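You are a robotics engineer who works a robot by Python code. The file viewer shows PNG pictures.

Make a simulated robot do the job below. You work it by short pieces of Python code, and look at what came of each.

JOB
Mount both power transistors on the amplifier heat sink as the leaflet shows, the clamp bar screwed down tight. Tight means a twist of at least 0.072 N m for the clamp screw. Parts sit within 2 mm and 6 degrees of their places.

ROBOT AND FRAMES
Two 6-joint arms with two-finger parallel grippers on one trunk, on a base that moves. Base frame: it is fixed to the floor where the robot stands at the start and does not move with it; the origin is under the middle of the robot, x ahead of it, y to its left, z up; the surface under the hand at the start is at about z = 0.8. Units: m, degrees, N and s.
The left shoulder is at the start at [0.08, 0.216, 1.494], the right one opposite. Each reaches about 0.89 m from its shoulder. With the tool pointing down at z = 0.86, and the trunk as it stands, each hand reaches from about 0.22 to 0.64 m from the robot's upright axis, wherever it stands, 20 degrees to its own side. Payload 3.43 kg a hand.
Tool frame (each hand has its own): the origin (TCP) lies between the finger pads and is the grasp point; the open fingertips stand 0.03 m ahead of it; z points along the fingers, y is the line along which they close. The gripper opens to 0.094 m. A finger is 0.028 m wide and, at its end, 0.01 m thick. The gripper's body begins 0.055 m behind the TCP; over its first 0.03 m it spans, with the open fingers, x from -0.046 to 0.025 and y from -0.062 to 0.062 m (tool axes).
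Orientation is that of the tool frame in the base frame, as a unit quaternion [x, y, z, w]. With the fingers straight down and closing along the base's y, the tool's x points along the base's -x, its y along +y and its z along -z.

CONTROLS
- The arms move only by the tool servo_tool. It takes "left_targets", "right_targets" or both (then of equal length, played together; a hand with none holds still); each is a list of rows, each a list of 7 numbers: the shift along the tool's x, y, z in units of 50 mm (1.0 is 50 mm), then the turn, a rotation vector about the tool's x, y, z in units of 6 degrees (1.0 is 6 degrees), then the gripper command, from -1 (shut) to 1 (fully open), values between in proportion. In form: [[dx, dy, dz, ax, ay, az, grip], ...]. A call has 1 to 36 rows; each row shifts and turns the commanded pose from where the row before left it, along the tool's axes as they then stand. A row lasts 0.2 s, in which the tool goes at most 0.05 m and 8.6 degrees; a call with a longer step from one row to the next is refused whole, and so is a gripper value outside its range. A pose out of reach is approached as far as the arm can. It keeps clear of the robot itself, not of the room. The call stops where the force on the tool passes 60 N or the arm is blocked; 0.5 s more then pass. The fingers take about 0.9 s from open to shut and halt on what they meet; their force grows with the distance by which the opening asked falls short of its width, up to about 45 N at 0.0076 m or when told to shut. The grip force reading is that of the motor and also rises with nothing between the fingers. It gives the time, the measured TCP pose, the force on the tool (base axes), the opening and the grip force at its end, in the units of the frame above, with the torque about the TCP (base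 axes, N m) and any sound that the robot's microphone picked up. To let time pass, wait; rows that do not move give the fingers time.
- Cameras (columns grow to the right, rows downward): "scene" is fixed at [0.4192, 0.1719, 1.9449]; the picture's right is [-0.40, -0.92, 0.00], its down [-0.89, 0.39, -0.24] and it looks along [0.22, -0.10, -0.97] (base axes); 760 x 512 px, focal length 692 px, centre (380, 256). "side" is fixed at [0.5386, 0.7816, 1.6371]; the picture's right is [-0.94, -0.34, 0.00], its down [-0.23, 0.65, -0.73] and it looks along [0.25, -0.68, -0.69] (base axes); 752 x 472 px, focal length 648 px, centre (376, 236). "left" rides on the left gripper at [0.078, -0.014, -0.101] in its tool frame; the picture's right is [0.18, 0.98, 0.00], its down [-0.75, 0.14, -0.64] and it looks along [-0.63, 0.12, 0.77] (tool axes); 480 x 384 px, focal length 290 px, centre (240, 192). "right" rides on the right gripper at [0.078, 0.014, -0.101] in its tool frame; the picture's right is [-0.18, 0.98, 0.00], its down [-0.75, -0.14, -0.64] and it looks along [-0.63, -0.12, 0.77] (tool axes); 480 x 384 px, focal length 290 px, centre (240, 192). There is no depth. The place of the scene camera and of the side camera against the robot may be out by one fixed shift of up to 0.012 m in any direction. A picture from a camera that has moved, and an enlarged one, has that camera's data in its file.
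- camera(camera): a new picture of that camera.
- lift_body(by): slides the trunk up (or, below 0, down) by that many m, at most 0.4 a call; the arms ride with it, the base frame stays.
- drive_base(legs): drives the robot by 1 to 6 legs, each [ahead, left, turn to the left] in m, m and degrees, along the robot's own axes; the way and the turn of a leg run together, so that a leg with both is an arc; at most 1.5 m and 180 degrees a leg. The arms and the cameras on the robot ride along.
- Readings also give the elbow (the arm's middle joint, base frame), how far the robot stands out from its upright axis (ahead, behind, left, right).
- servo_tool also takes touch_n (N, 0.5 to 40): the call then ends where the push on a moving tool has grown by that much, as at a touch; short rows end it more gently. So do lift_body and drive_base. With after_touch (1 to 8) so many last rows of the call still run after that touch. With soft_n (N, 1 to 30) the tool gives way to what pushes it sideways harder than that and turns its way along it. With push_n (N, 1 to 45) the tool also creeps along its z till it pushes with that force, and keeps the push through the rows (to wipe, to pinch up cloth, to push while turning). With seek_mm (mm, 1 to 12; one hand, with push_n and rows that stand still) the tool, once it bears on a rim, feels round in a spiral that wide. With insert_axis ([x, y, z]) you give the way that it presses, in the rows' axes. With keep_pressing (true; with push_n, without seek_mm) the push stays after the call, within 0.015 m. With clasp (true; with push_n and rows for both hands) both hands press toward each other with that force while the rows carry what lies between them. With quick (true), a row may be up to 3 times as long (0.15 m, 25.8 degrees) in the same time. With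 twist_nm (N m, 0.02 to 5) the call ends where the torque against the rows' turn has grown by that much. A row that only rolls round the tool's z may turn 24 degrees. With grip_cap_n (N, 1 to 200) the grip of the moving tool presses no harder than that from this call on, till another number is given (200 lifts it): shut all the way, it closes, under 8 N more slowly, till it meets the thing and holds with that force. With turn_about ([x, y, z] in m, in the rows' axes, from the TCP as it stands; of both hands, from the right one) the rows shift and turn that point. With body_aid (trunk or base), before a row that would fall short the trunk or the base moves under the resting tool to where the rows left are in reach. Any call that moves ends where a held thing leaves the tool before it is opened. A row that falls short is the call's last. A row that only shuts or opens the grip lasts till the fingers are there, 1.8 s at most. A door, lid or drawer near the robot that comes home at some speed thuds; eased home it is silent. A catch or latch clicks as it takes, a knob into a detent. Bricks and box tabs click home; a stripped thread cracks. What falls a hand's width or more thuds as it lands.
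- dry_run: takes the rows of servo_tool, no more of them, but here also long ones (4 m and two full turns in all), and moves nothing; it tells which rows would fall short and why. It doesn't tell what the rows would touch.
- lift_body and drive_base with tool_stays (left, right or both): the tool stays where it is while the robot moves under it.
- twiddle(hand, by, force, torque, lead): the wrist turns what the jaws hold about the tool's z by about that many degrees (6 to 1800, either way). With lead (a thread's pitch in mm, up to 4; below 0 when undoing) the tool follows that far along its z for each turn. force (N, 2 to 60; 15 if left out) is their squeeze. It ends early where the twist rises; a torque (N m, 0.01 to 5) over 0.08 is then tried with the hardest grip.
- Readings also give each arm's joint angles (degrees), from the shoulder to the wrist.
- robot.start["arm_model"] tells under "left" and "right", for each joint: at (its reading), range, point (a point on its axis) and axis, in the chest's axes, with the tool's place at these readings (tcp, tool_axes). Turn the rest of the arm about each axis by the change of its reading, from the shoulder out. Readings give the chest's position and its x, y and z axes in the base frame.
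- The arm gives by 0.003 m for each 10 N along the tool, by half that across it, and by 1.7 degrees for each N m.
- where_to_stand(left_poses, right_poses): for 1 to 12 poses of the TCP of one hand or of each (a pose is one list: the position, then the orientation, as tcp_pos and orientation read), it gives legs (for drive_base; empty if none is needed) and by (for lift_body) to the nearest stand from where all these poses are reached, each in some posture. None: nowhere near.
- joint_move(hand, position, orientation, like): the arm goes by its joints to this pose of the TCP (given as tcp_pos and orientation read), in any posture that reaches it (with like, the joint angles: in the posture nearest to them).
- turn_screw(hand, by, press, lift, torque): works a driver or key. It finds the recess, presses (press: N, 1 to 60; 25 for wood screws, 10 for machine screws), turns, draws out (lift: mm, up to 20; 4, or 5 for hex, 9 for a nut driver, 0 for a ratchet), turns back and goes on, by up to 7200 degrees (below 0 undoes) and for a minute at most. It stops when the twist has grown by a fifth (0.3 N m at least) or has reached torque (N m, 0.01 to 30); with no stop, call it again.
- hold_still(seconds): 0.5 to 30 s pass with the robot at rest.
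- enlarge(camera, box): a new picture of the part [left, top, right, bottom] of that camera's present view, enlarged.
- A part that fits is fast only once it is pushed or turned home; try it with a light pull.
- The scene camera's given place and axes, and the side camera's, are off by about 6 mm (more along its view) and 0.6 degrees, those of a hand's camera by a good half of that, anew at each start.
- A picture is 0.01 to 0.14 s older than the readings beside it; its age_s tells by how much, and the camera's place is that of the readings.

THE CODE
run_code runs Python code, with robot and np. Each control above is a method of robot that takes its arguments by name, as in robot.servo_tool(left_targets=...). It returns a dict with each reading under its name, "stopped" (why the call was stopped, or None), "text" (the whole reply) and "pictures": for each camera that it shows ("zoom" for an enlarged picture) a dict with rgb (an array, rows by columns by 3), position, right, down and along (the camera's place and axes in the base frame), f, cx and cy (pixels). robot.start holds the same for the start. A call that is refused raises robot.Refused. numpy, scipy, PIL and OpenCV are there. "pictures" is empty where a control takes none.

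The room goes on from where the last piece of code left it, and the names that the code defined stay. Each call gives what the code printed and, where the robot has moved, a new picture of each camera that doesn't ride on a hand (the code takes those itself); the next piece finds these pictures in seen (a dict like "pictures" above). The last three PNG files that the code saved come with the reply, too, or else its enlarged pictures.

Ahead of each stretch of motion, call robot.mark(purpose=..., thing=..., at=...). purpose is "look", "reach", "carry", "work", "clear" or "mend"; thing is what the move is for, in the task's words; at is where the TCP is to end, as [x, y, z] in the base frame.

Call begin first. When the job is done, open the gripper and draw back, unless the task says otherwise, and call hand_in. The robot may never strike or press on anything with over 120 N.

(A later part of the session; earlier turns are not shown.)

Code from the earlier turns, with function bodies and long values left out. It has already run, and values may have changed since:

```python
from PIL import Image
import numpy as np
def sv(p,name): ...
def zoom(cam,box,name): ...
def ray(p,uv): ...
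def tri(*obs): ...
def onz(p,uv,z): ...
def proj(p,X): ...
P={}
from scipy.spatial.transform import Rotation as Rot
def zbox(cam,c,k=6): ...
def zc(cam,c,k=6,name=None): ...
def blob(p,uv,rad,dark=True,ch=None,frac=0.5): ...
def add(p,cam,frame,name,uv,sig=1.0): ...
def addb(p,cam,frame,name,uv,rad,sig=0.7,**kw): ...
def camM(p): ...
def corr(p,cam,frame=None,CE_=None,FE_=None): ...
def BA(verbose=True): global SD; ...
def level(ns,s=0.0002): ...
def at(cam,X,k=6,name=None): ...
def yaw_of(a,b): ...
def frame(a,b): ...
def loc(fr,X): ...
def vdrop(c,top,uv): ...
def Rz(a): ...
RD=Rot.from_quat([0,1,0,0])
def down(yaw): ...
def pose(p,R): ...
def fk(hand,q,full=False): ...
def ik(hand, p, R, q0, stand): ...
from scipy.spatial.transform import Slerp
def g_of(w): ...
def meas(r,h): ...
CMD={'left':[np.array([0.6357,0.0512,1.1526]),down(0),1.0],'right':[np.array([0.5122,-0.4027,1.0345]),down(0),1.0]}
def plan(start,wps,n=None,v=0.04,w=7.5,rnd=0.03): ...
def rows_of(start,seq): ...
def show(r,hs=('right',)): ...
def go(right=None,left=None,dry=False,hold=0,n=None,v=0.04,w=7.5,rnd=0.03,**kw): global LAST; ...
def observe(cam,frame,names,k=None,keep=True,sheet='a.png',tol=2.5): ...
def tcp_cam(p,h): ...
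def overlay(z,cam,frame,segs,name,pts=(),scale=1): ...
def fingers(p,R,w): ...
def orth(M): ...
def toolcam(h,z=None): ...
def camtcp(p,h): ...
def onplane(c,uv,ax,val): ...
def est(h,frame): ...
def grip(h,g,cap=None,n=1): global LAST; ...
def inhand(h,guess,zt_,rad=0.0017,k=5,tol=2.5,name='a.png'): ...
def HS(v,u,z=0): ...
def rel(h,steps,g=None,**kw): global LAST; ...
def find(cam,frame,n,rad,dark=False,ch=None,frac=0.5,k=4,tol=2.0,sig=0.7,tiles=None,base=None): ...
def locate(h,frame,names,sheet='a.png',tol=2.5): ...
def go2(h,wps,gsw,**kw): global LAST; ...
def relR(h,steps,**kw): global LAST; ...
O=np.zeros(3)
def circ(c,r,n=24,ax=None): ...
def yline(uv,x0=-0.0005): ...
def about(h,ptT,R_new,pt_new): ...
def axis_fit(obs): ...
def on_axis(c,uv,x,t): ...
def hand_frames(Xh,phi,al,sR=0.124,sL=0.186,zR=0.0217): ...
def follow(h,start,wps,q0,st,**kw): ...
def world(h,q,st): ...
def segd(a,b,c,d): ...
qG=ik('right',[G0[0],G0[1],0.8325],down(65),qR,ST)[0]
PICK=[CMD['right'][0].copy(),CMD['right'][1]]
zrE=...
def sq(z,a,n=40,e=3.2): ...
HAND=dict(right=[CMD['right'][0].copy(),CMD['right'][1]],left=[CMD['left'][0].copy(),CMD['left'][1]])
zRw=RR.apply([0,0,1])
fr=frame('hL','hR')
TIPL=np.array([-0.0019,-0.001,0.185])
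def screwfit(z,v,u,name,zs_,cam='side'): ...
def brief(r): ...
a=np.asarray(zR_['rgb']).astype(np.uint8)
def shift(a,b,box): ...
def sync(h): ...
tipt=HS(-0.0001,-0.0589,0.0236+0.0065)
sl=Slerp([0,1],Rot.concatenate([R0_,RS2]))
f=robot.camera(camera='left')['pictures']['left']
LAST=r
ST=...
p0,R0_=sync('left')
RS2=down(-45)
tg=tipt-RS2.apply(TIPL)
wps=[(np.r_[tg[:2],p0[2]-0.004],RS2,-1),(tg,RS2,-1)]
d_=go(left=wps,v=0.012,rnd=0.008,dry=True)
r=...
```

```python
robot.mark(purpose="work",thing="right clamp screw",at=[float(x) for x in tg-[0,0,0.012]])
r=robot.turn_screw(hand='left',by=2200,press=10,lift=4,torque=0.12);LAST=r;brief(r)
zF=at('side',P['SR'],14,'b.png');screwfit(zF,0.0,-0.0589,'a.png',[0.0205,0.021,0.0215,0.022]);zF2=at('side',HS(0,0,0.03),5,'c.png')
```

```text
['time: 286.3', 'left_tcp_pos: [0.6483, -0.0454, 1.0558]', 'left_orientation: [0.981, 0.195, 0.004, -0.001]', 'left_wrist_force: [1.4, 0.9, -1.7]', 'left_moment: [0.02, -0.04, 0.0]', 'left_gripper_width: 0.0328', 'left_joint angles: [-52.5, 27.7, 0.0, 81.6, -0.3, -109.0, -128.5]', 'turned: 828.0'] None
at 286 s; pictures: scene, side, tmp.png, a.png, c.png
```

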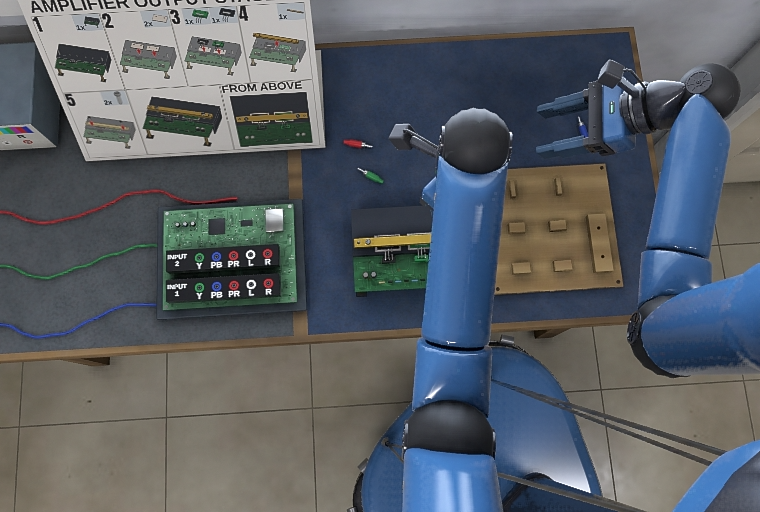

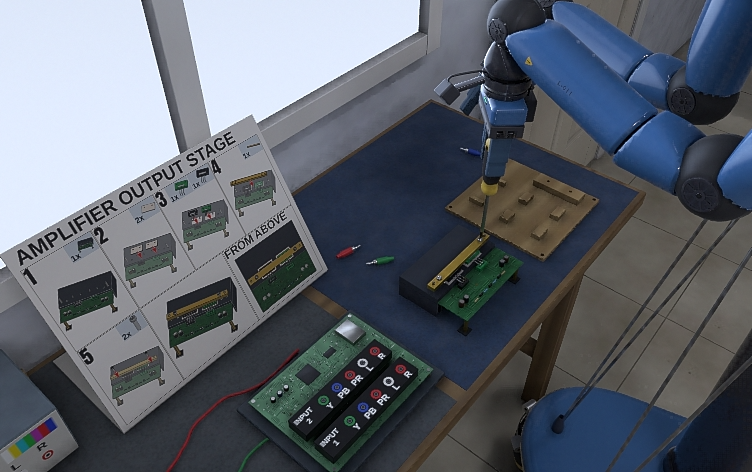

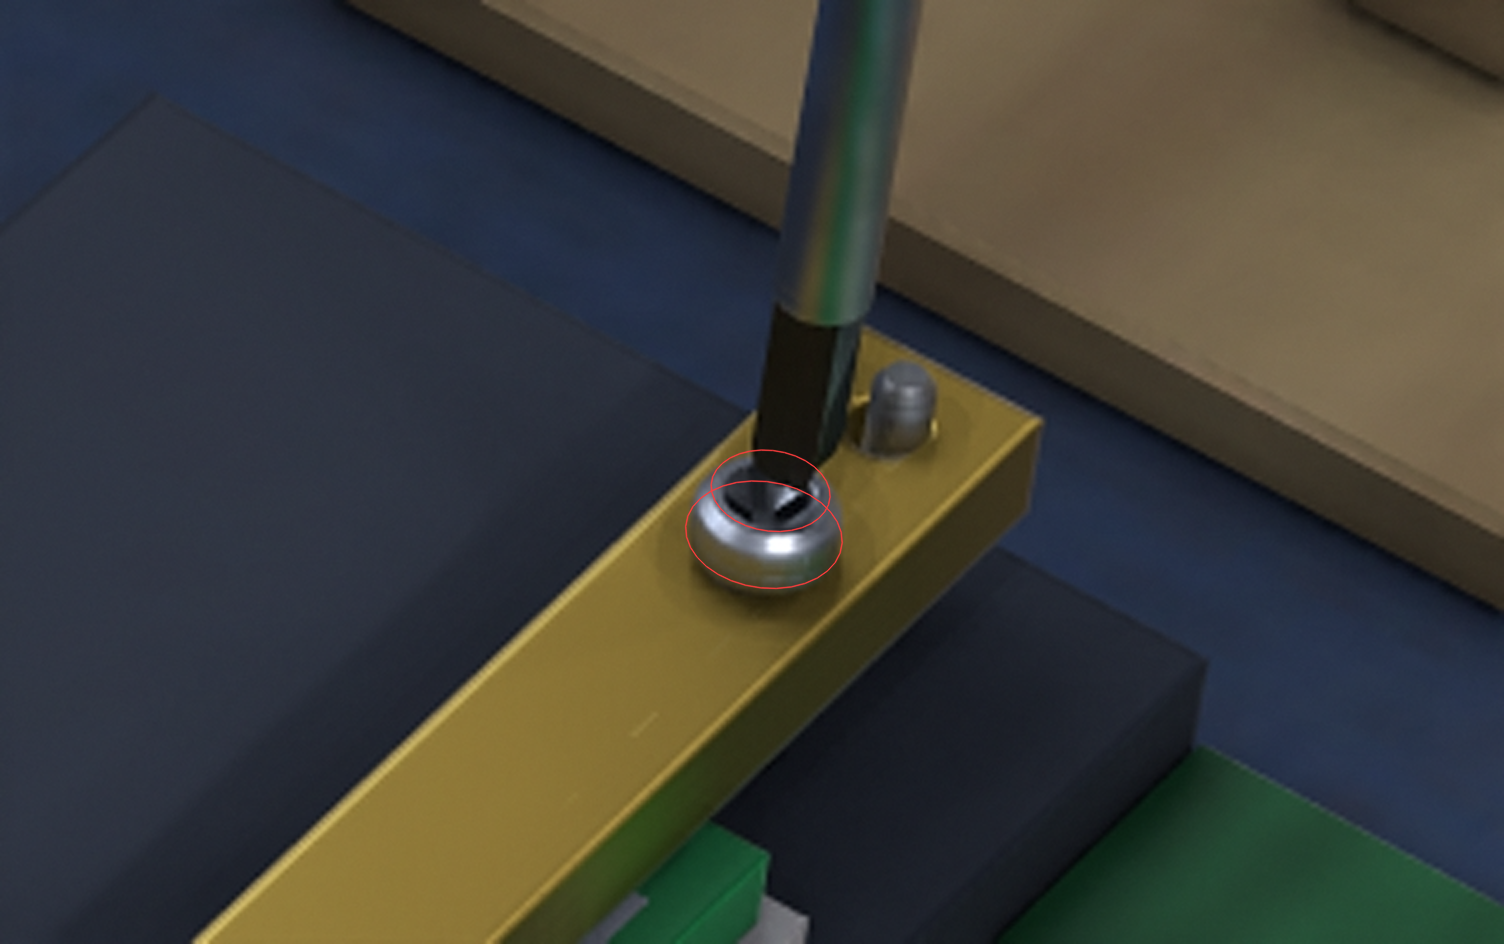

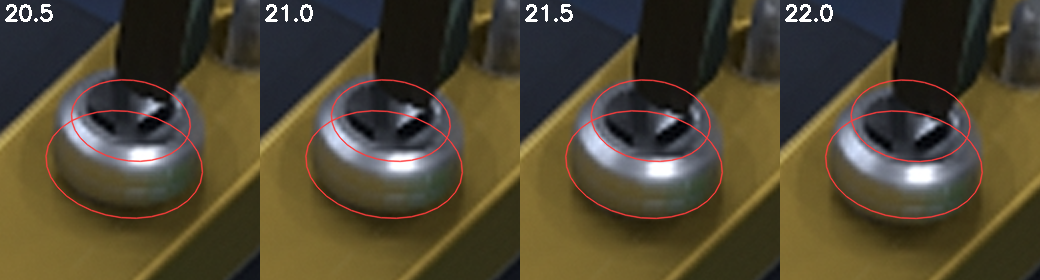

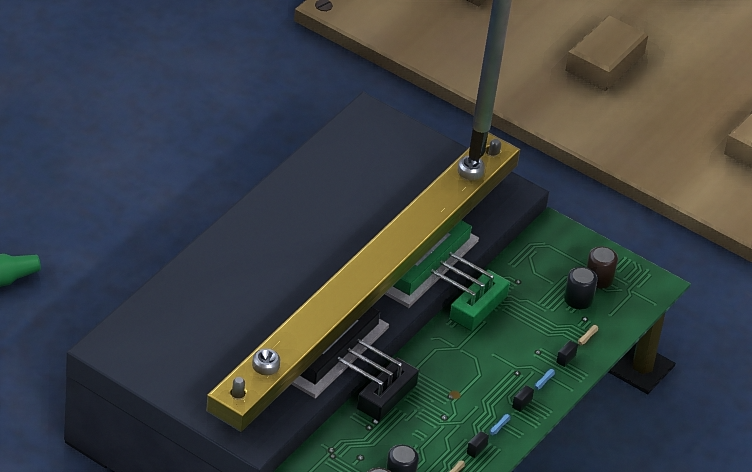

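```python
r=robot.turn_screw(hand='left',by=1300,press=10,lift=4,torque=0.12);LAST=r;brief(r)
zF=at('side',P['SR'],14);screwfit(zF,0.0,-0.0589,'a.png',[0.019,0.0195,0.020,0.0205]);sv(zF,'b.png');zF2=at('side',HS(0,0,0.03),5,'c.png')
b=np.asarray(zF['rgb']).astype(np.uint8);print('bar corner vs flat',shift(a,b,(490,195,535,275)),'sink',shift(a,b,(570,310,620,390)))
```

```text
['time: 337.0', 'left_tcp_pos: [0.6501, -0.0456, 1.0533]', 'left_orientation: [0.933, 0.359, 0.004, -0.003]', 'left_wrist_force: [0.3, 0.7, -0.5]', 'left_moment: [0.02, 0.0, -0.02]', 'left_gripper_width: 0.0328', 'left_joint angles: [-52.6, 28.0, 0.0, 80.9, -0.5, -108.9, -108.8]', 'turned: 913.0'] None
bar corner vs flat (np.float64(5.75), np.float64(3.4499999999999993), np.float32(0.99756)) sink (np.float64(-0.34999999999999964), np.float64(0.25), np.float32(0.9975221))
at 337 s; pictures: scene, side, a.png, b.png, c.png
```

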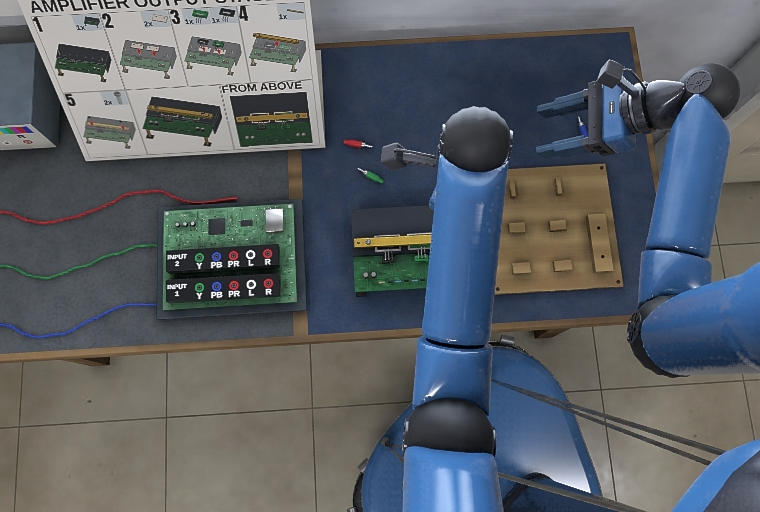

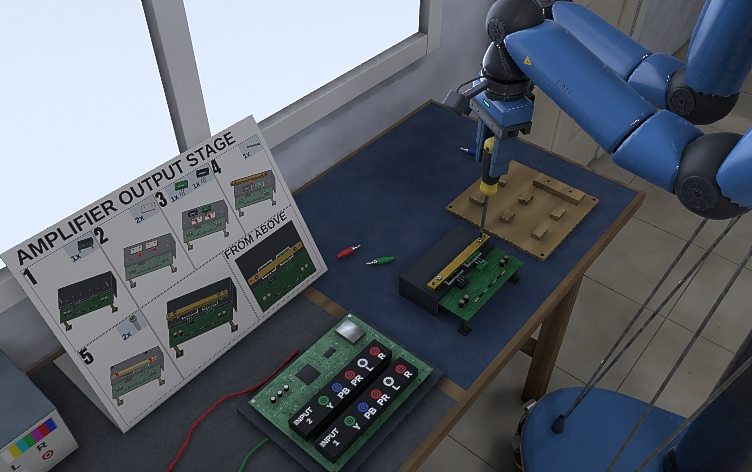

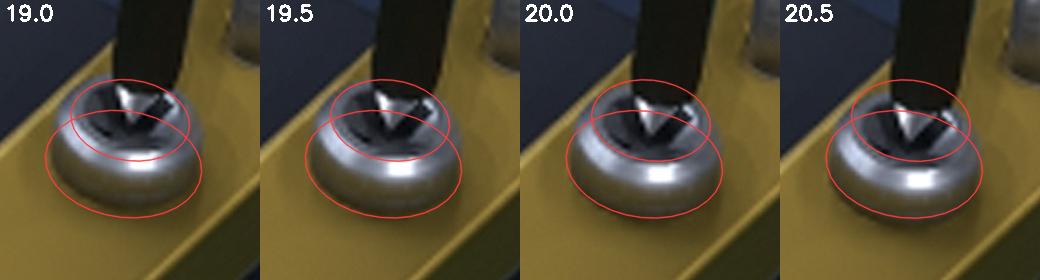

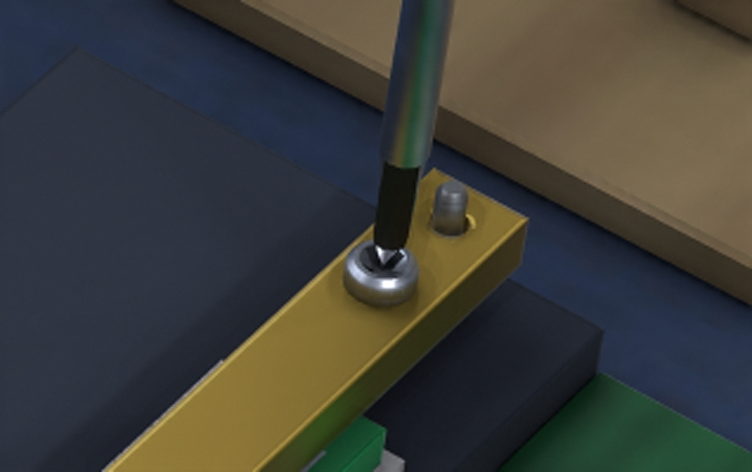

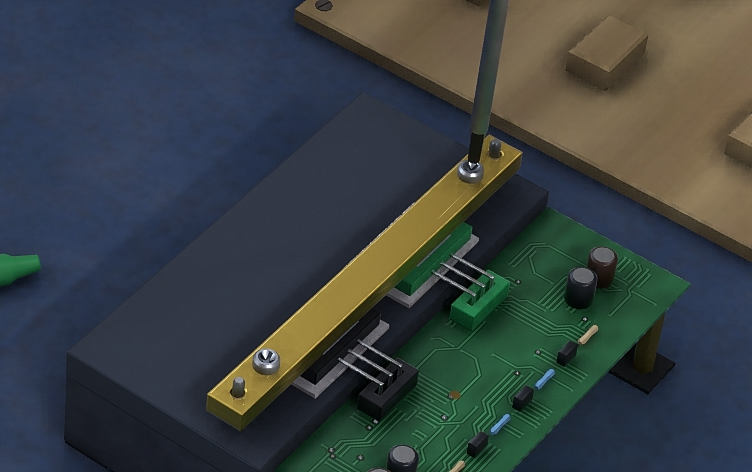

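```python
print(r['text'][-300:])
zpre=zF
r=robot.turn_screw(hand='left',by=360,press=10,lift=4,torque=0.12);LAST=r;brief(r);print({k:v for k,v in r.items() if k not in('pictures','text') and not k.startswith(('left_','right_'))})
zF=at('side',P['SR'],14,'b.png');zF2=at('side',HS(0,0,0.03),5,'c.png')
b=np.asarray(zF['rgb']).astype(np.uint8);print('bar corner vs flat',shift(a,b,(490,195,535,275)),'sink',shift(a,b,(570,310,620,390)))
```

```text
[0.3733, -0.1965, 1.1319]
trunk travel left (down, up): [-0.825, 0.015]
robot x, y, heading: [0.2077, -0.0246, 23.3]
stands out: [0.49, 0.371, 0.356, 0.562]
chest position: [0.21, -0.0253, 1.4932]
chest axes: [[0.9181, 0.3963, -0.0004], [-0.3963, 0.9181, 0.0001], [0.0004, 0.0001, 1.0]]
turned: 913.0
['time: 355.3', 'left_tcp_pos: [0.6498, -0.0467, 1.0464]', 'left_orientation: [-0.198, 0.98, 0.0, -0.005]', 'left_wrist_force: [0.5, 0.2, 1.1]', 'left_moment: [0.01, 0.02, 0.02]', 'left_gripper_width: 0.0328', 'left_joint angles: [-52.3, 28.3, 0.0, 79.4, 0.3, -108.2, 51.9]', 'turned: 188.0', 'stopped: the twist has grown'] the twist has grown
{'stopped': 'the twist has grown', 'time': 355.3, 'trunk travel left (down, up)': [-0.825, 0.015], 'robot x, y, heading': [0.2078, -0.0246, 23.3], 'stands out': [0.451, 0.371, 0.356, 0.562], 'chest position': [0.2102, -0.0255, 1.4931], 'chest axes': [[0.9181, 0.3962, -0.0004], [-0.3962, 0.9181, 0.0003], [0.0004, -0.0001, 1.0]], 'turned': 188.0}
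bar corner vs flat (np.float64(-2.3499999999999996), np.float64(1.4499999999999993), np.float32(0.99662924)) sink (np.float64(-0.25), np.float64(0.25), np.float32(0.99695885))
at 355 s; pictures: scene, side, b.png, c.png
```

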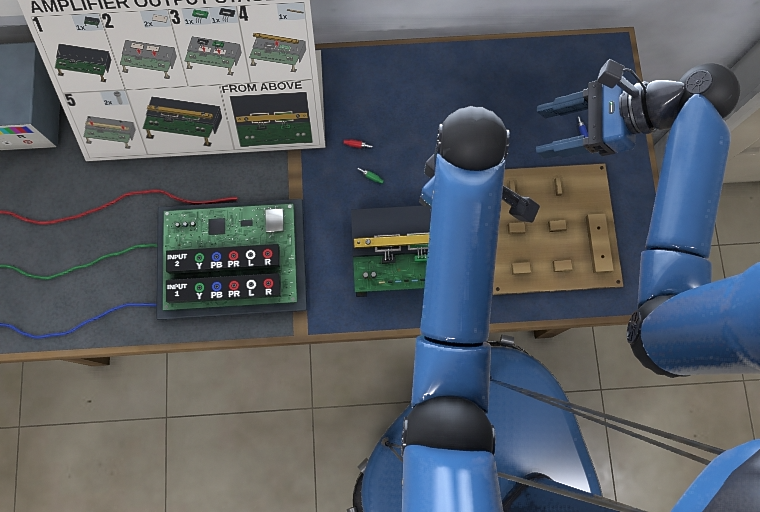

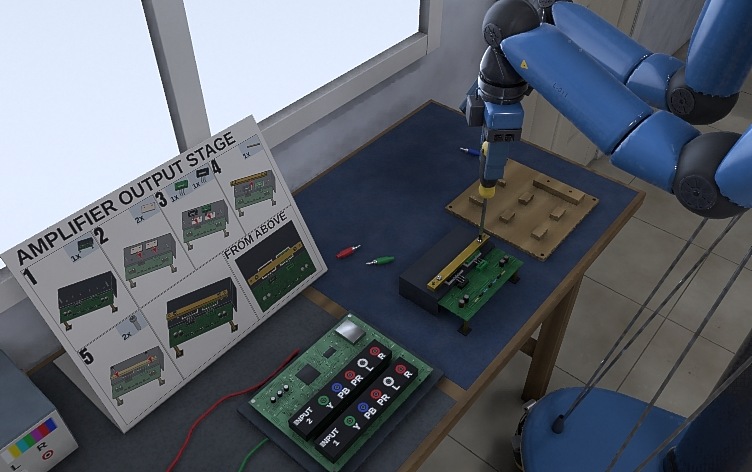

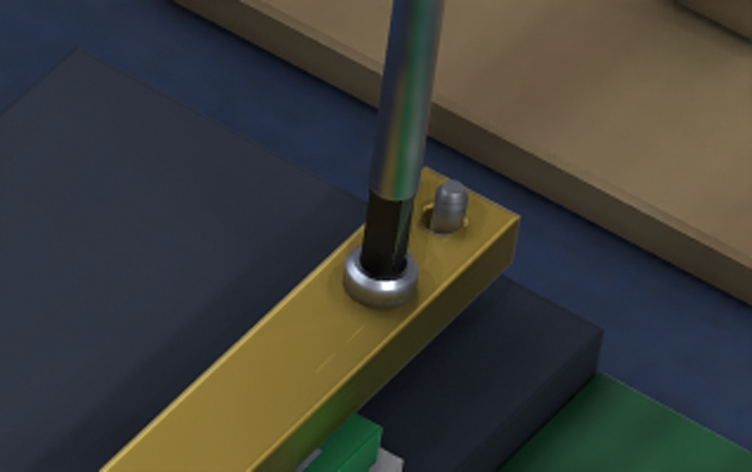

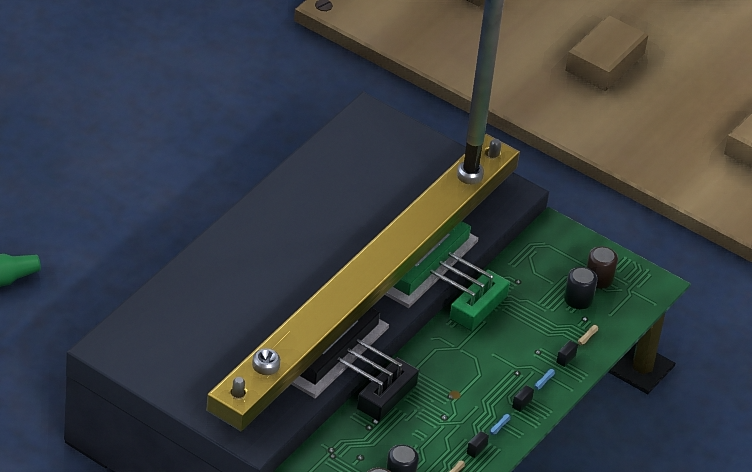

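```python
q0=LAST['left_joint angles'][6]
r=robot.servo_tool(left_targets=[[0,0,0,0,0,0,-1]]*3+[[0,0,0,0,0,0.2,-1]]*14,push_n=10,twist_nm=0.10);LAST=r;brief(r);print('rolled',r['left_joint angles'][6]-q0)
zF=at('side',P['SR'],14,'b.png')
```

```text
['time: 357.4', 'left_tcp_pos: [0.6507, -0.0469, 1.0478]', 'left_orientation: [-0.165, 0.986, 0.0, -0.007]', 'left_wrist_force: [0.4, 1.2, 0.4]', 'left_moment: [0.06, 0.02, 0.05]', 'left_gripper_width: 0.0322', 'left_joint angles: [-52.2, 28.4, 0.0, 79.2, 0.5, -108.2, 48.0]', 'stopped in row 7 (left hand): the torque grew by the amount asked; the commanded pose is now the measured one'] stopped in row 7 (left hand): the torque grew by the amount asked; the commanded pose is now the measured one
rolled -3.8999999999999986
at 357 s; pictures: scene, side, b.png
```

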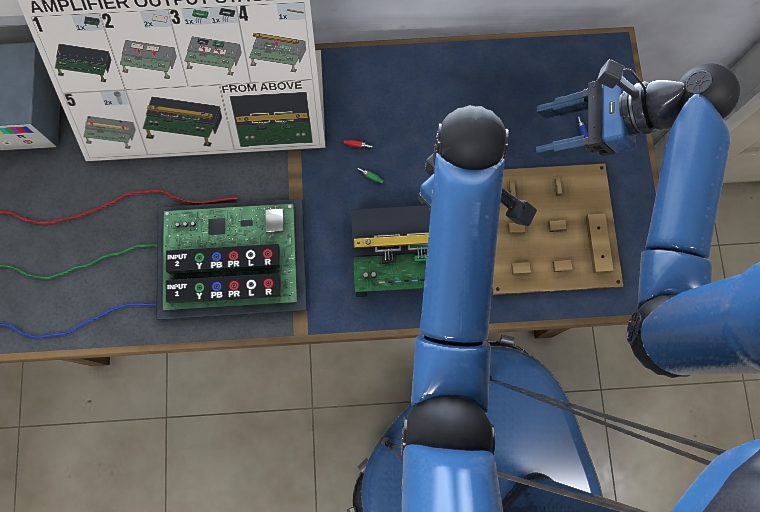

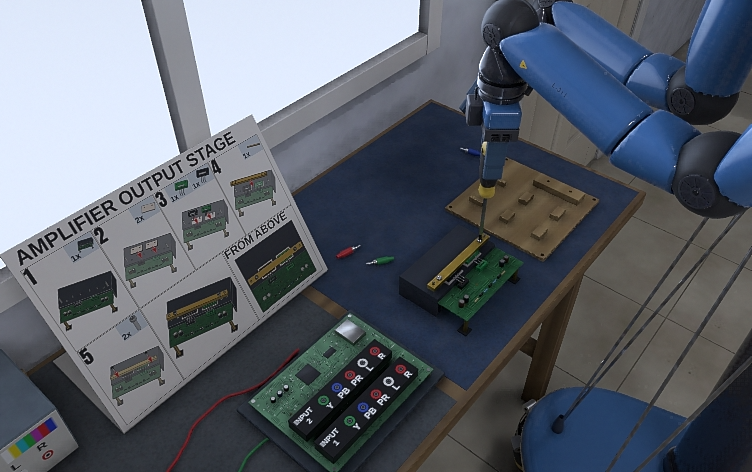

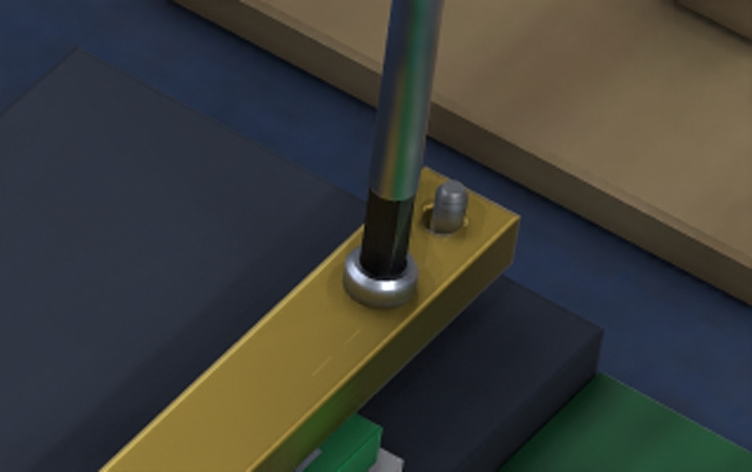

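```python
p0,R0_=sync('left')
print('tip now',loc(fr,p0+R0_.apply(TIPL)))
RS3=down(5);tipt=HS(0.0,0.0591,0.0200+0.0060);tg=tipt-RS3.apply(TIPL)
sl=Slerp([0,1],Rot.concatenate([R0_,RS3]))
wps=[(p0+[0,0,0.024],R0_,-1),(np.r_[tg[:2],p0[2]+0.022],RS3,-1),(tg,RS3,-1)]
d_=go(left=wps,v=0.02,rnd=0.01,dry=True)
if 'short' not in d_['text']:
    robot.mark(purpose="carry",thing="screwdriver, to the left clamp screw",at=[float(x) for x in tg])
    r=go(left=wps,v=0.02,rnd=0.01,hold=2)
    zF=at('side',P['SL']+[0,0,0.004],12,'a.png');zl=zc('left',(235,62),5,'b.png');zF3=at('side',P['SR'],14,'c.png')
```

```text
sync [ 0.6493 -0.0472  1.0488] [ 0.6507 -0.0469  1.0478] [0.0262 0.1246 0.1561]
tip now [  1.  -60.   17.7]
10 rows: every row is in reach
t 359.9 stopped None chest [0.2097, -0.0254, 1.4932]
left [0.6897 0.0658 1.0572] err [2.2 0.8 0.9] [ 0.11  0.12 -0.07] F [0.2, 0.0, -1.4] M [0.03, 0.0, 0.01] w 0.0322 gf 44.8 q [-39.2, 27.3, 0.0, 82.5, -0.1, -109.8, 20.7]
at 360 s; pictures: scene, side, a.png, b.png, c.png
```

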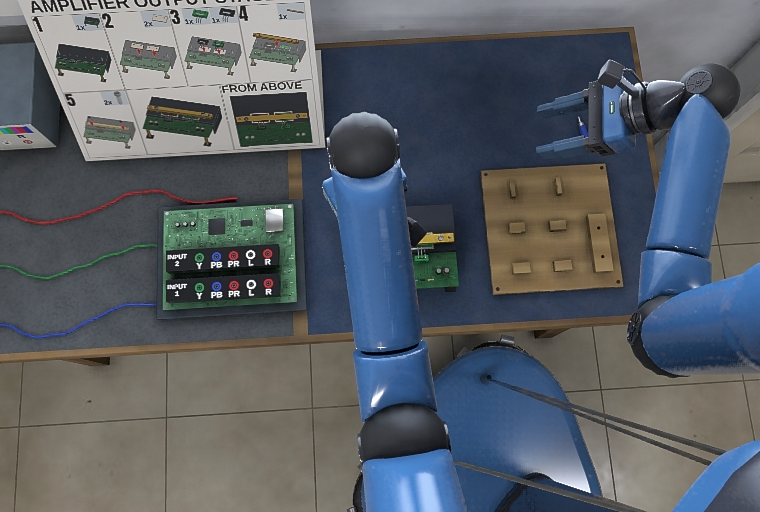

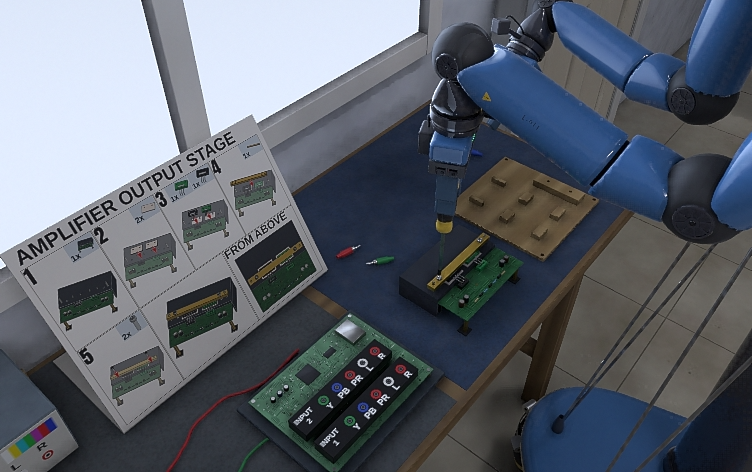

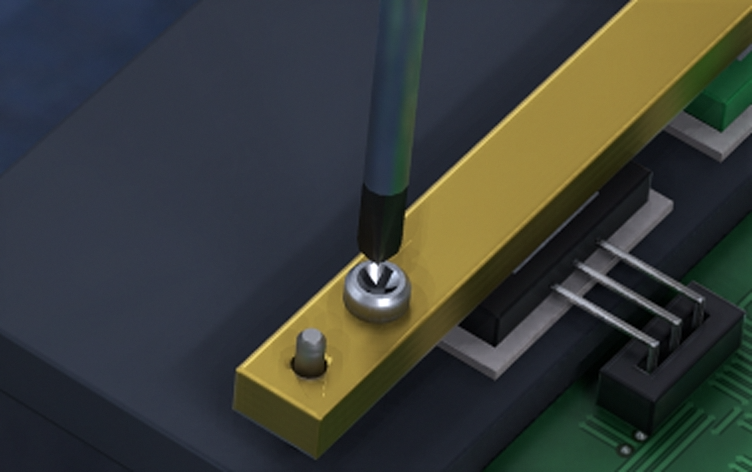

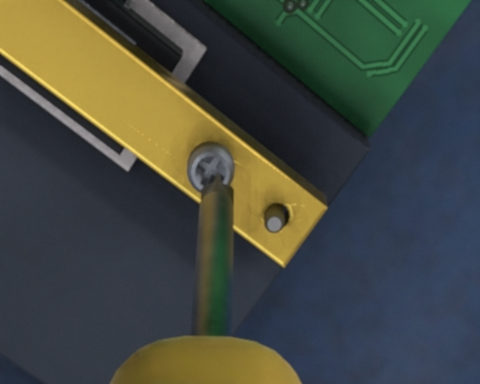

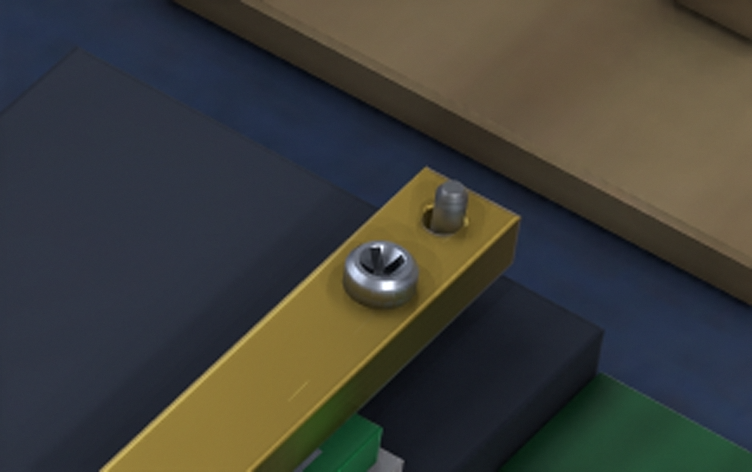

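```python
ch,cF=corr(zl,'left'),corr(zF,'side')
s,e=tri((ch,(210.5,168)),(cF,(377.5,279)));x,e2=tri((ch,(216,186)),(cF,(379.5,259)));d=s-x;print(loc(fr,s),e,loc(fr,x),e2,d)
d[2]=0;assert np.linalg.norm(d)<0.004
robot.mark(purpose="work",thing="left clamp screw",at=[float(v) for v in tg-[0,0,0.009]])
r=rel('left',[d,O])
r=robot.turn_screw(hand='left',by=400,press=10,lift=4,torque=0.12);LAST=r;brief(r)
zF=at('side',P['SL'],14,'b.png');zF2=at('side',HS(0,0,0.03),5,'c.png');zF3=at('side',P['SR'],14)
b=np.asarray(zF3['rgb']).astype(np.uint8);print('bar corner vs flat',shift(a,b,(490,195,535,275)),'sink',shift(a,b,(570,310,620,390)))
```

```text
[ 0.  59.2 19.7] [np.float64(0.59), np.float64(0.59)] [-0.1 60.8 25.6] [np.float64(0.2), np.float64(0.2)] [-0.0004 -0.0015 -0.0058]
t 360.5 stopped None chest [0.2098, -0.0255, 1.4932]
left [0.6896 0.0634 1.057 ] err [ 2.5 -0.1  0.7] [ 0.11  0.12 -0.07] F [0.6, 0.0, -0.7] M [0.03, 0.02, 0.03] w 0.0322 gf 45.3 q [-39.3, 27.3, 0.0, 82.6, -0.1, -109.9, 20.8]
['time: 393.6', 'left_tcp_pos: [0.692, 0.0622, 1.047]', 'left_orientation: [0.244, 0.97, 0.001, -0.004]', 'left_wrist_force: [0.0, 0.5, 1.4]', 'left_moment: [-0.01, 0.05, -0.02]', 'left_gripper_width: 0.0322', 'left_joint angles: [-39.3, 27.6, 0.0, 80.6, -0.1, -108.7, -12.3]', 'turned: 159.0', 'stopped: the twist has grown'] the twist has grown
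bar corner vs flat (np.float64(1.75), np.float64(2.6499999999999986), np.float32(0.99760973)) sink (np.float64(-0.15000000000000036), np.float64(0.25), np.float32(0.9966718))
at 394 s; pictures: scene, side, b.png, c.png
```

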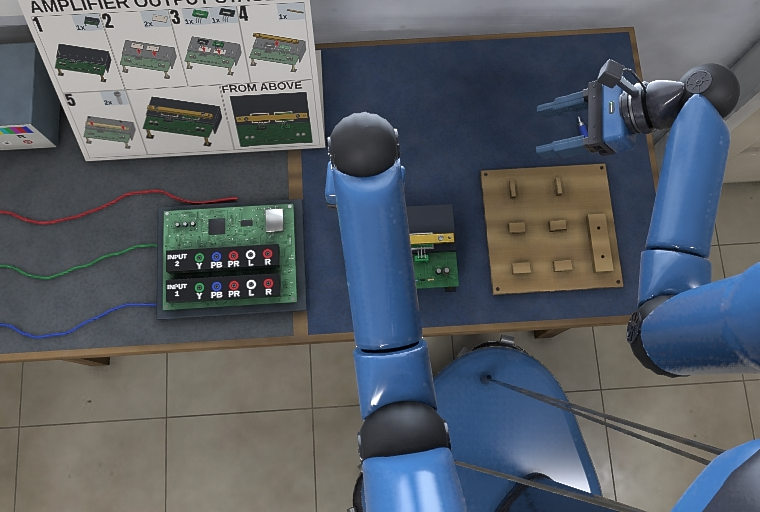

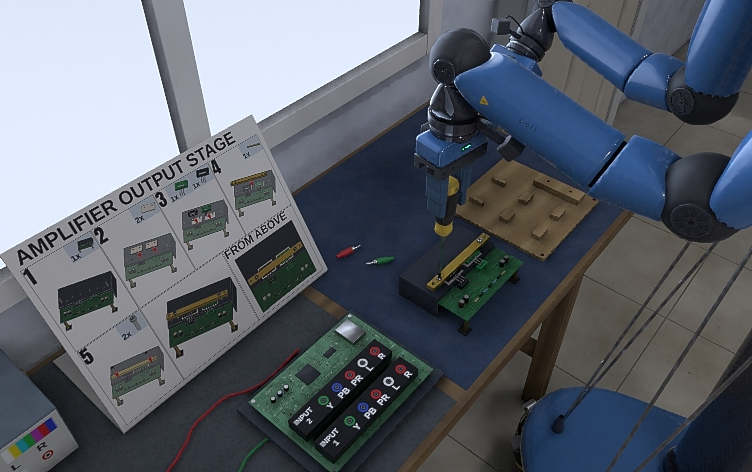

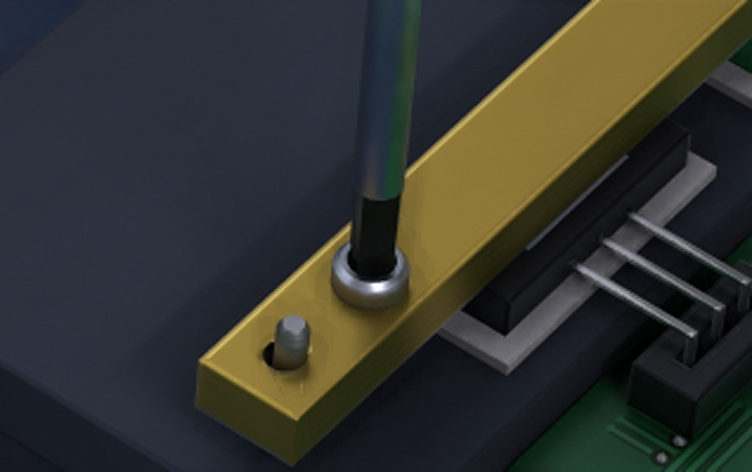

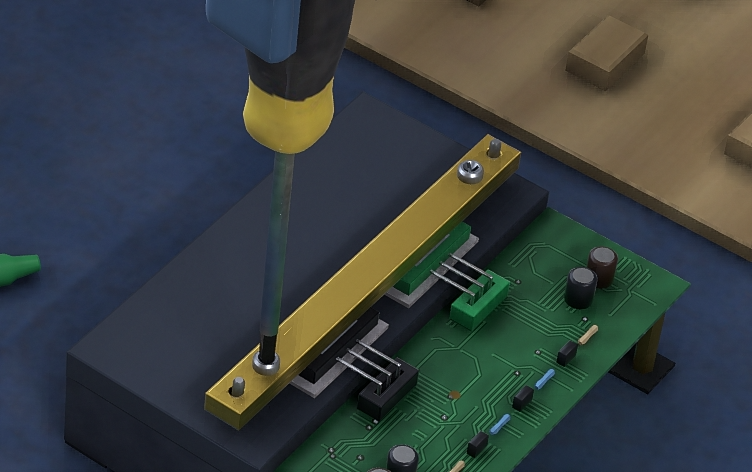

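```python
q0=LAST['left_joint angles'][6]
r=robot.servo_tool(left_targets=[[0,0,0,0,0,0,-1]]*3+[[0,0,0,0,0,0.2,-1]]*14,push_n=10,twist_nm=0.10);LAST=r;brief(r);print('rolled',r['left_joint angles'][6]-q0)
zF3=at('side',P['SR'],14,'b.png');zF=at('side',P['SL'],14,'c.png')
```

```text
['time: 395.8', 'left_tcp_pos: [0.6919, 0.0632, 1.0477]', 'left_orientation: [0.268, 0.963, 0.003, -0.007]', 'left_wrist_force: [0.8, 0.2, 0.7]', 'left_moment: [0.06, 0.08, 0.03]', 'left_gripper_width: 0.0322', 'left_joint angles: [-39.5, 27.8, 0.0, 80.2, -0.5, -108.7, -15.1]', 'stopped in row 6 (left hand): the torque grew by the amount asked; the commanded pose is now the measured one'] stopped in row 6 (left hand): the torque grew by the amount asked; the commanded pose is now the measured one
rolled -2.799999999999999
at 396 s; pictures: scene, side, b.png, c.png
```

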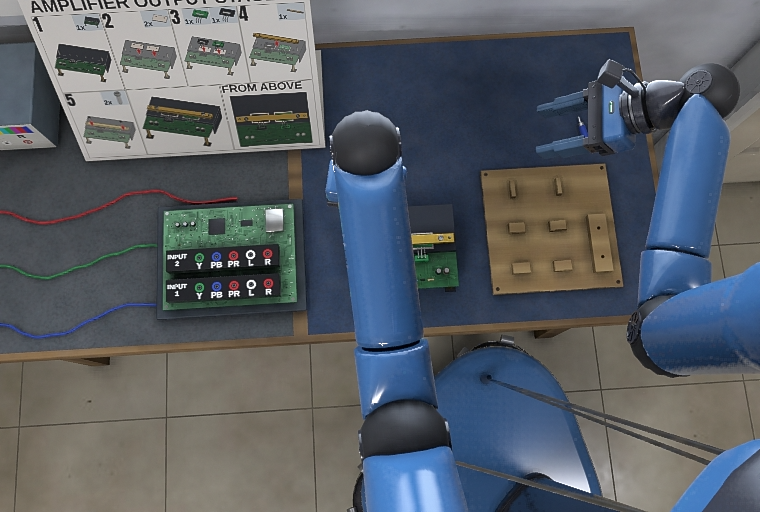

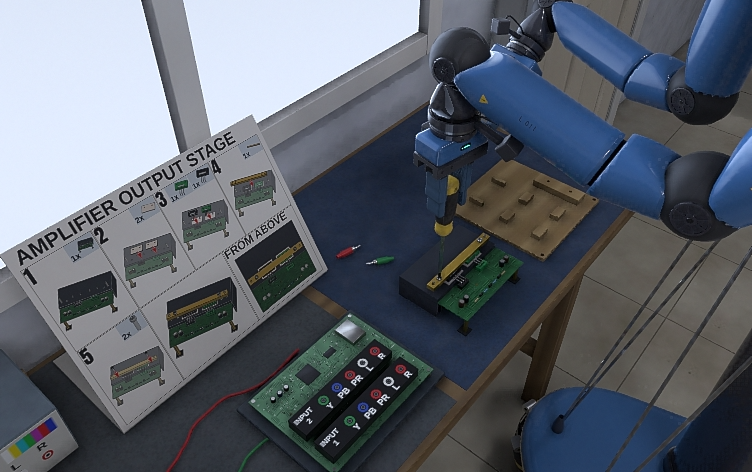

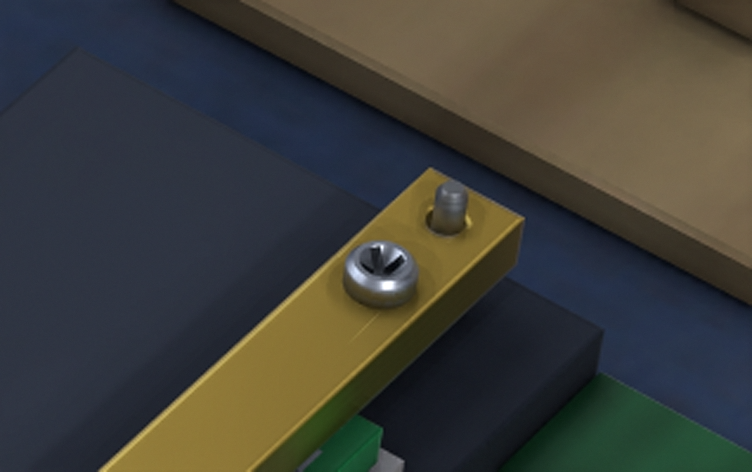

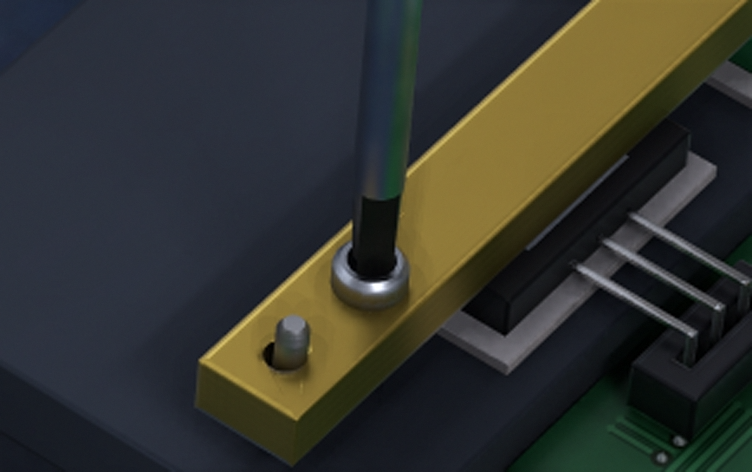

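```python
p0,R0_=sync('left');pR0,RR0=sync('right')
pl,RLh=HAND['left'];prh,RRh=HAND['right']
sl=Slerp([0,1],Rot.concatenate([R0_,RLh]))
wL=[(p0+[0,0,0.026],R0_,-1),(np.array([0.696,0.05,1.078]),sl(0.4),-1),(pl,RLh,-1)]
seqL=plan(CMD['left'],wL,v=0.02,w=7.5,rnd=0.01)
wR=[(prh-0.065*zRw,RRh,g_of(0.055)),(prh,RRh,g_of(0.055))]
seqR=plan(CMD['right'],wR,v=0.025,rnd=0.015)
k=len(seqL)+4-len(seqR);seqR=[tuple(CMD['right'])]*k+seqR+[seqR[-1]]*2;seqL+=[seqL[-1]]*(len(seqR)-len(seqL))
for i in range(0,len(seqL),2):
    tipw=seqL[i][0]+seqL[i][1].apply(TIPL);neck=seqL[i][0]+seqL[i][1].apply([0,0,0.059]);print(i,'tip',tipw,'neck in right',seqR[i][1].inv().apply(neck-seqR[i][0]))
A=dict(right_targets=rows_of(CMD['right'],seqR),left_targets=rows_of(CMD['left'],seqL));txt=robot.dry_run(**A)['text'];print(txt)
```

```text
sync [0.6909 0.0631 1.0482] [0.6919 0.0632 1.0477] [ 0.0751 -0.1428  0.0286]
sync [ 0.7011 -0.2496  0.9998] [ 0.7013 -0.2494  1.0028] [0.0047 0.0708 0.092 ]
0 tip [0.6901 0.0632 0.8692] neck in right [ 0.1699 -0.1568  0.2117]
2 tip [0.696  0.0514 0.8898] neck in right [ 0.1831 -0.152   0.1957]
4 tip [0.707  0.0211 0.8951] neck in right [ 0.1791 -0.1406  0.1861]
6 tip [ 0.7122 -0.012   0.8967] neck in right [ 0.1535 -0.0993  0.1711]
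8 tip [ 0.7111 -0.047   0.8924] neck in right [ 0.1042 -0.0497  0.1477]
10 tip [ 0.7048 -0.0799  0.8906] neck in right [ 0.0506 -0.0172  0.118 ]
12 tip [ 0.6998 -0.0951  0.8903] neck in right [ 0.0061 -0.0012  0.0882]
14 tip [ 0.6998 -0.0951  0.8903] neck in right [ 0.0012 -0.0004  0.0448]
16 tip [ 0.6998 -0.0951  0.8903] neck in right [ 0.0012 -0.0004  0.0219]
18 tip [ 0.6998 -0.0951  0.8903] neck in right [ 0.0012 -0.0004  0.0219]
every row is in reach
at 396 s; pictures: scene, side
```

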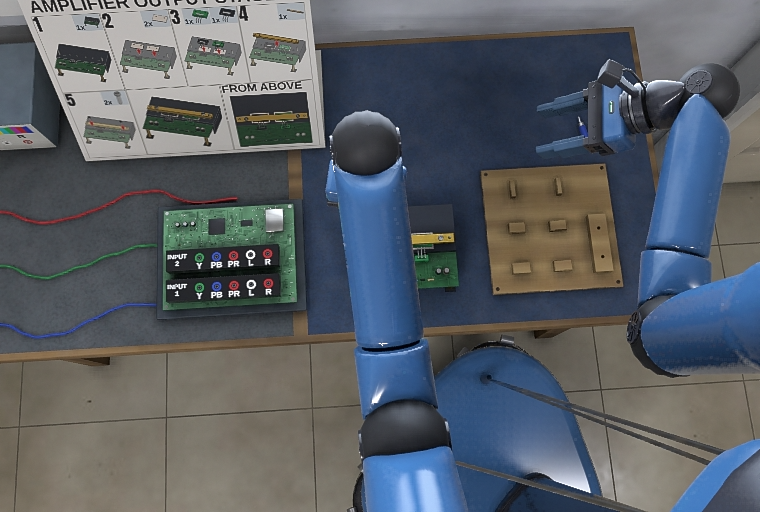

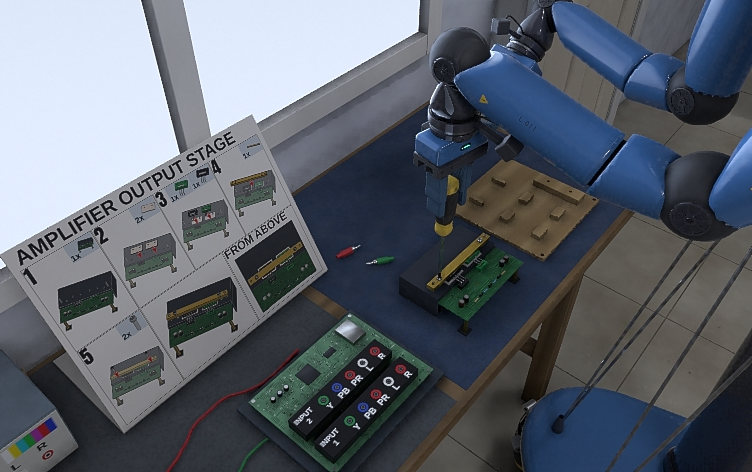

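```python
robot.mark(purpose="carry",thing="screwdriver, back to the right hand",at=[float(x) for x in pl])
r=robot.servo_tool(**A);LAST=r;CMD['right']=list(seqR[-1]);CMD['left']=list(seqL[-1]);show(r,['left','right']);print([k for k in r if 'reach' in k])
zrG=zc('right',(240,120),1.6);Image.fromarray(np.hstack([zrE['rgb'],zrG['rgb']]).astype(np.uint8)).save('a.png')
zl=zc('left',(240,110),1.8,'b.png')
```

```text
t 399.8 stopped None chest [0.2099, -0.0255, 1.4932]
left [0.6998 0.0159 1.0384] err [0.7 0.1 0. ] [ 0.05 -0.11  0.18] F [0.3, 0.7, -1.2] M [0.06, -0.03, 0.0] w 0.0322 gf 44.9 q [-31.0, 24.4, 0.0, 76.7, 35.8, -93.6, -77.3]
right [ 0.7014 -0.0374  1.0038] err [ 1.4 -0.8 -0.1] [-0.17 -0.03  0.07] F [-0.2, 0.0, 0.3] M [0.02, -0.02, -0.01] w 0.0549 gf 0.0 q [23.7, -3.8, 0.0, 101.8, 50.2, -95.4, 95.9]
[]
at 400 s; pictures: scene, side, a.png, b.png
```

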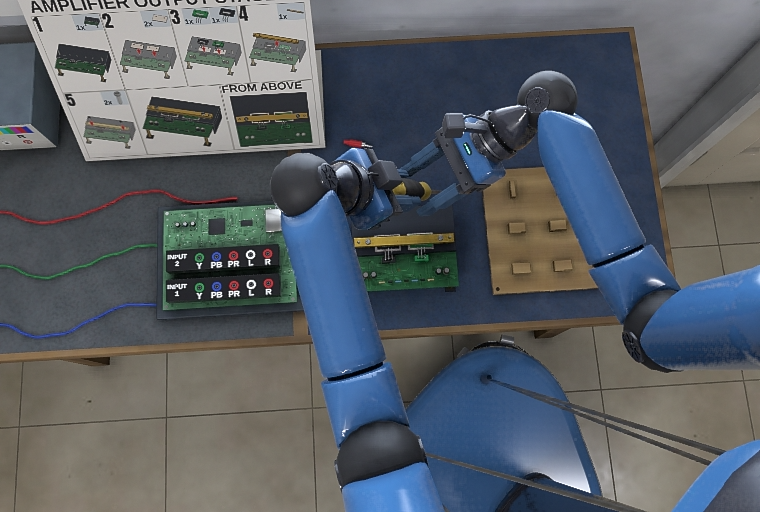

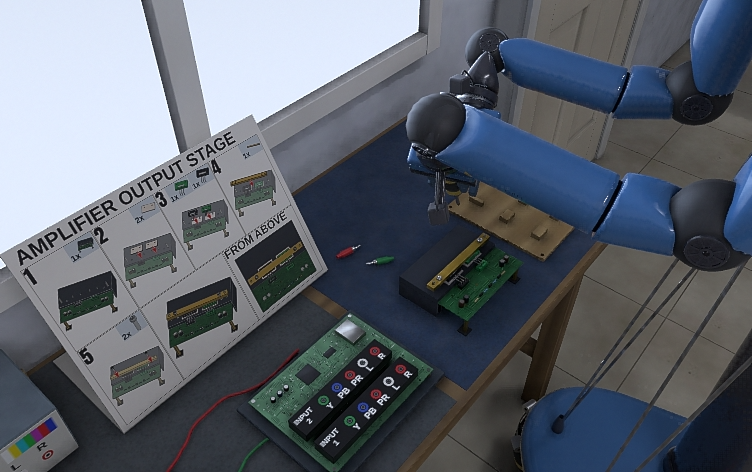

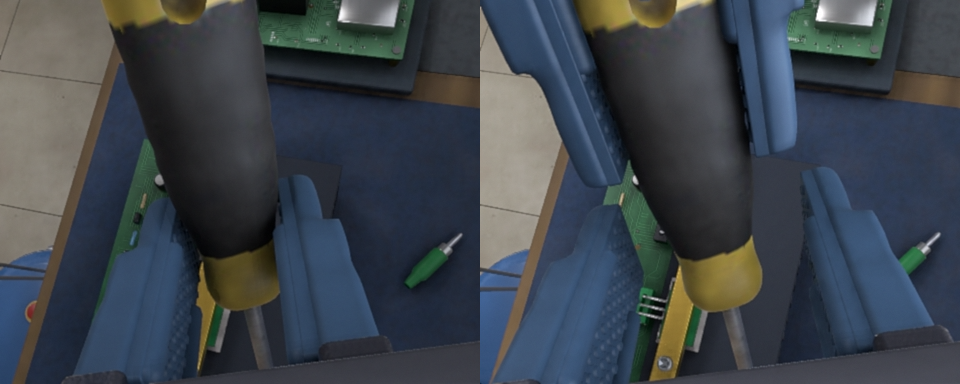

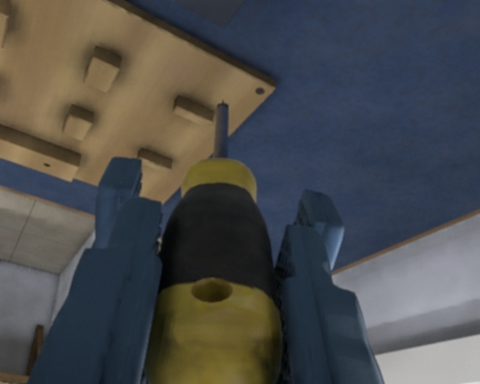

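```python
pl0=CMD['left'][0].copy();tL=RLh.apply([0,0,1])
wL=[(pl0-0.075*tL,RLh,g_of(0.062)),(np.array([0.50,0.24,1.0]),down(-50),g_of(0.062))]
wR=[(np.array([0.77,-0.24,0.945]),down(-15),-1),(np.r_[PICK[0][:2],0.895],PICK[1],-1),(PICK[0]+[0,0,0.006],PICK[1],-1)]
sL=[CMD['left'][0],CMD['left'][1],g_of(0.062)];sR=[CMD['right'][0],CMD['right'][1],-1]
seqL=plan(sL,wL,v=0.03,rnd=0.02);seqR=[tuple(sR)]*3+plan(sR,wR,v=0.035,w=8,rnd=0.025);seqR+=[seqR[-1]];seqL+=[seqL[-1]]*(len(seqR)-len(seqL))
A=dict(right_targets=rows_of(sR,seqR),left_targets=rows_of(sL,seqL));txt=robot.dry_run(**A)['text'];print(len(seqR),txt)
for i in range(0,len(seqR),2):print(i,'tip',seqR[i][0]+seqR[i][1].apply([-0.125,0,0.03]),'butt',seqR[i][0]+seqR[i][1].apply([0.085,0,0.017]),'butt in left',seqL[i][1].inv().apply(seqR[i][0]+seqR[i][1].apply([0.085,0,0.017])-seqL[i][0]))
```

```text
29 every row is in reach
0 tip [ 0.7    -0.094   0.8889] butt [0.7    0.031  1.0581] butt in left [ 0.0006  0.0012 -0.0154]
2 tip [ 0.7    -0.094   0.8889] butt [0.7    0.031  1.0581] butt in left [0.0004 0.0014 0.0348]
4 tip [ 0.7222 -0.1235  0.8879] butt [0.6953 0.0127 1.046 ] butt in left [-0.0434  0.0181  0.0718]
6 tip [ 0.7601 -0.1672  0.8894] butt [ 0.6879 -0.0224  1.024 ] butt in left [-0.1202  0.023   0.0999]
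8 tip [ 0.7975 -0.2036  0.894 ] butt [ 0.6822 -0.0633  1.0003] butt in left [-0.2095  0.0063  0.1145]
10 tip [ 0.8326 -0.2327  0.9006] butt [ 0.6795 -0.1096  0.9759] butt in left [-0.3055 -0.0331  0.1104]
12 tip [ 0.8638 -0.2551  0.9079] butt [ 0.681  -0.1605  0.9518] butt in left [-0.4007 -0.0951  0.0831]
14 tip [ 0.8894 -0.2711  0.9147] butt [ 0.6873 -0.2145  0.9292] butt in left [-0.4686 -0.1487  0.0708]
16 tip [ 0.9055 -0.2676  0.9058] butt [ 0.6955 -0.2666  0.9188] butt in left [-0.5138 -0.1759  0.0812]
18 tip [ 0.9122 -0.2626  0.896 ] butt [ 0.7096 -0.318   0.909 ] butt in left [-0.5622 -0.1981  0.091 ]
20 tip [ 0.91   -0.26    0.8862] butt [ 0.7298 -0.3678  0.8992] butt in left [-0.6133 -0.2147  0.1008]
22 tip [ 0.8999 -0.2621  0.8764] butt [ 0.7553 -0.4143  0.8894] butt in left [-0.6653 -0.225   0.1106]
24 tip [ 0.8832 -0.2701  0.8651] butt [ 0.7848 -0.4556  0.8781] butt in left [-0.7159 -0.229   0.1219]
26 tip [ 0.8802 -0.2731  0.817 ] butt [ 0.7905 -0.463   0.83  ] butt in left [-0.7252 -0.2293  0.17  ]
28 tip [ 0.8802 -0.2731  0.8085] butt [ 0.7905 -0.463   0.8215] butt in left [-0.7252 -0.2293  0.1785]
at 400 s; pictures: scene, side
```

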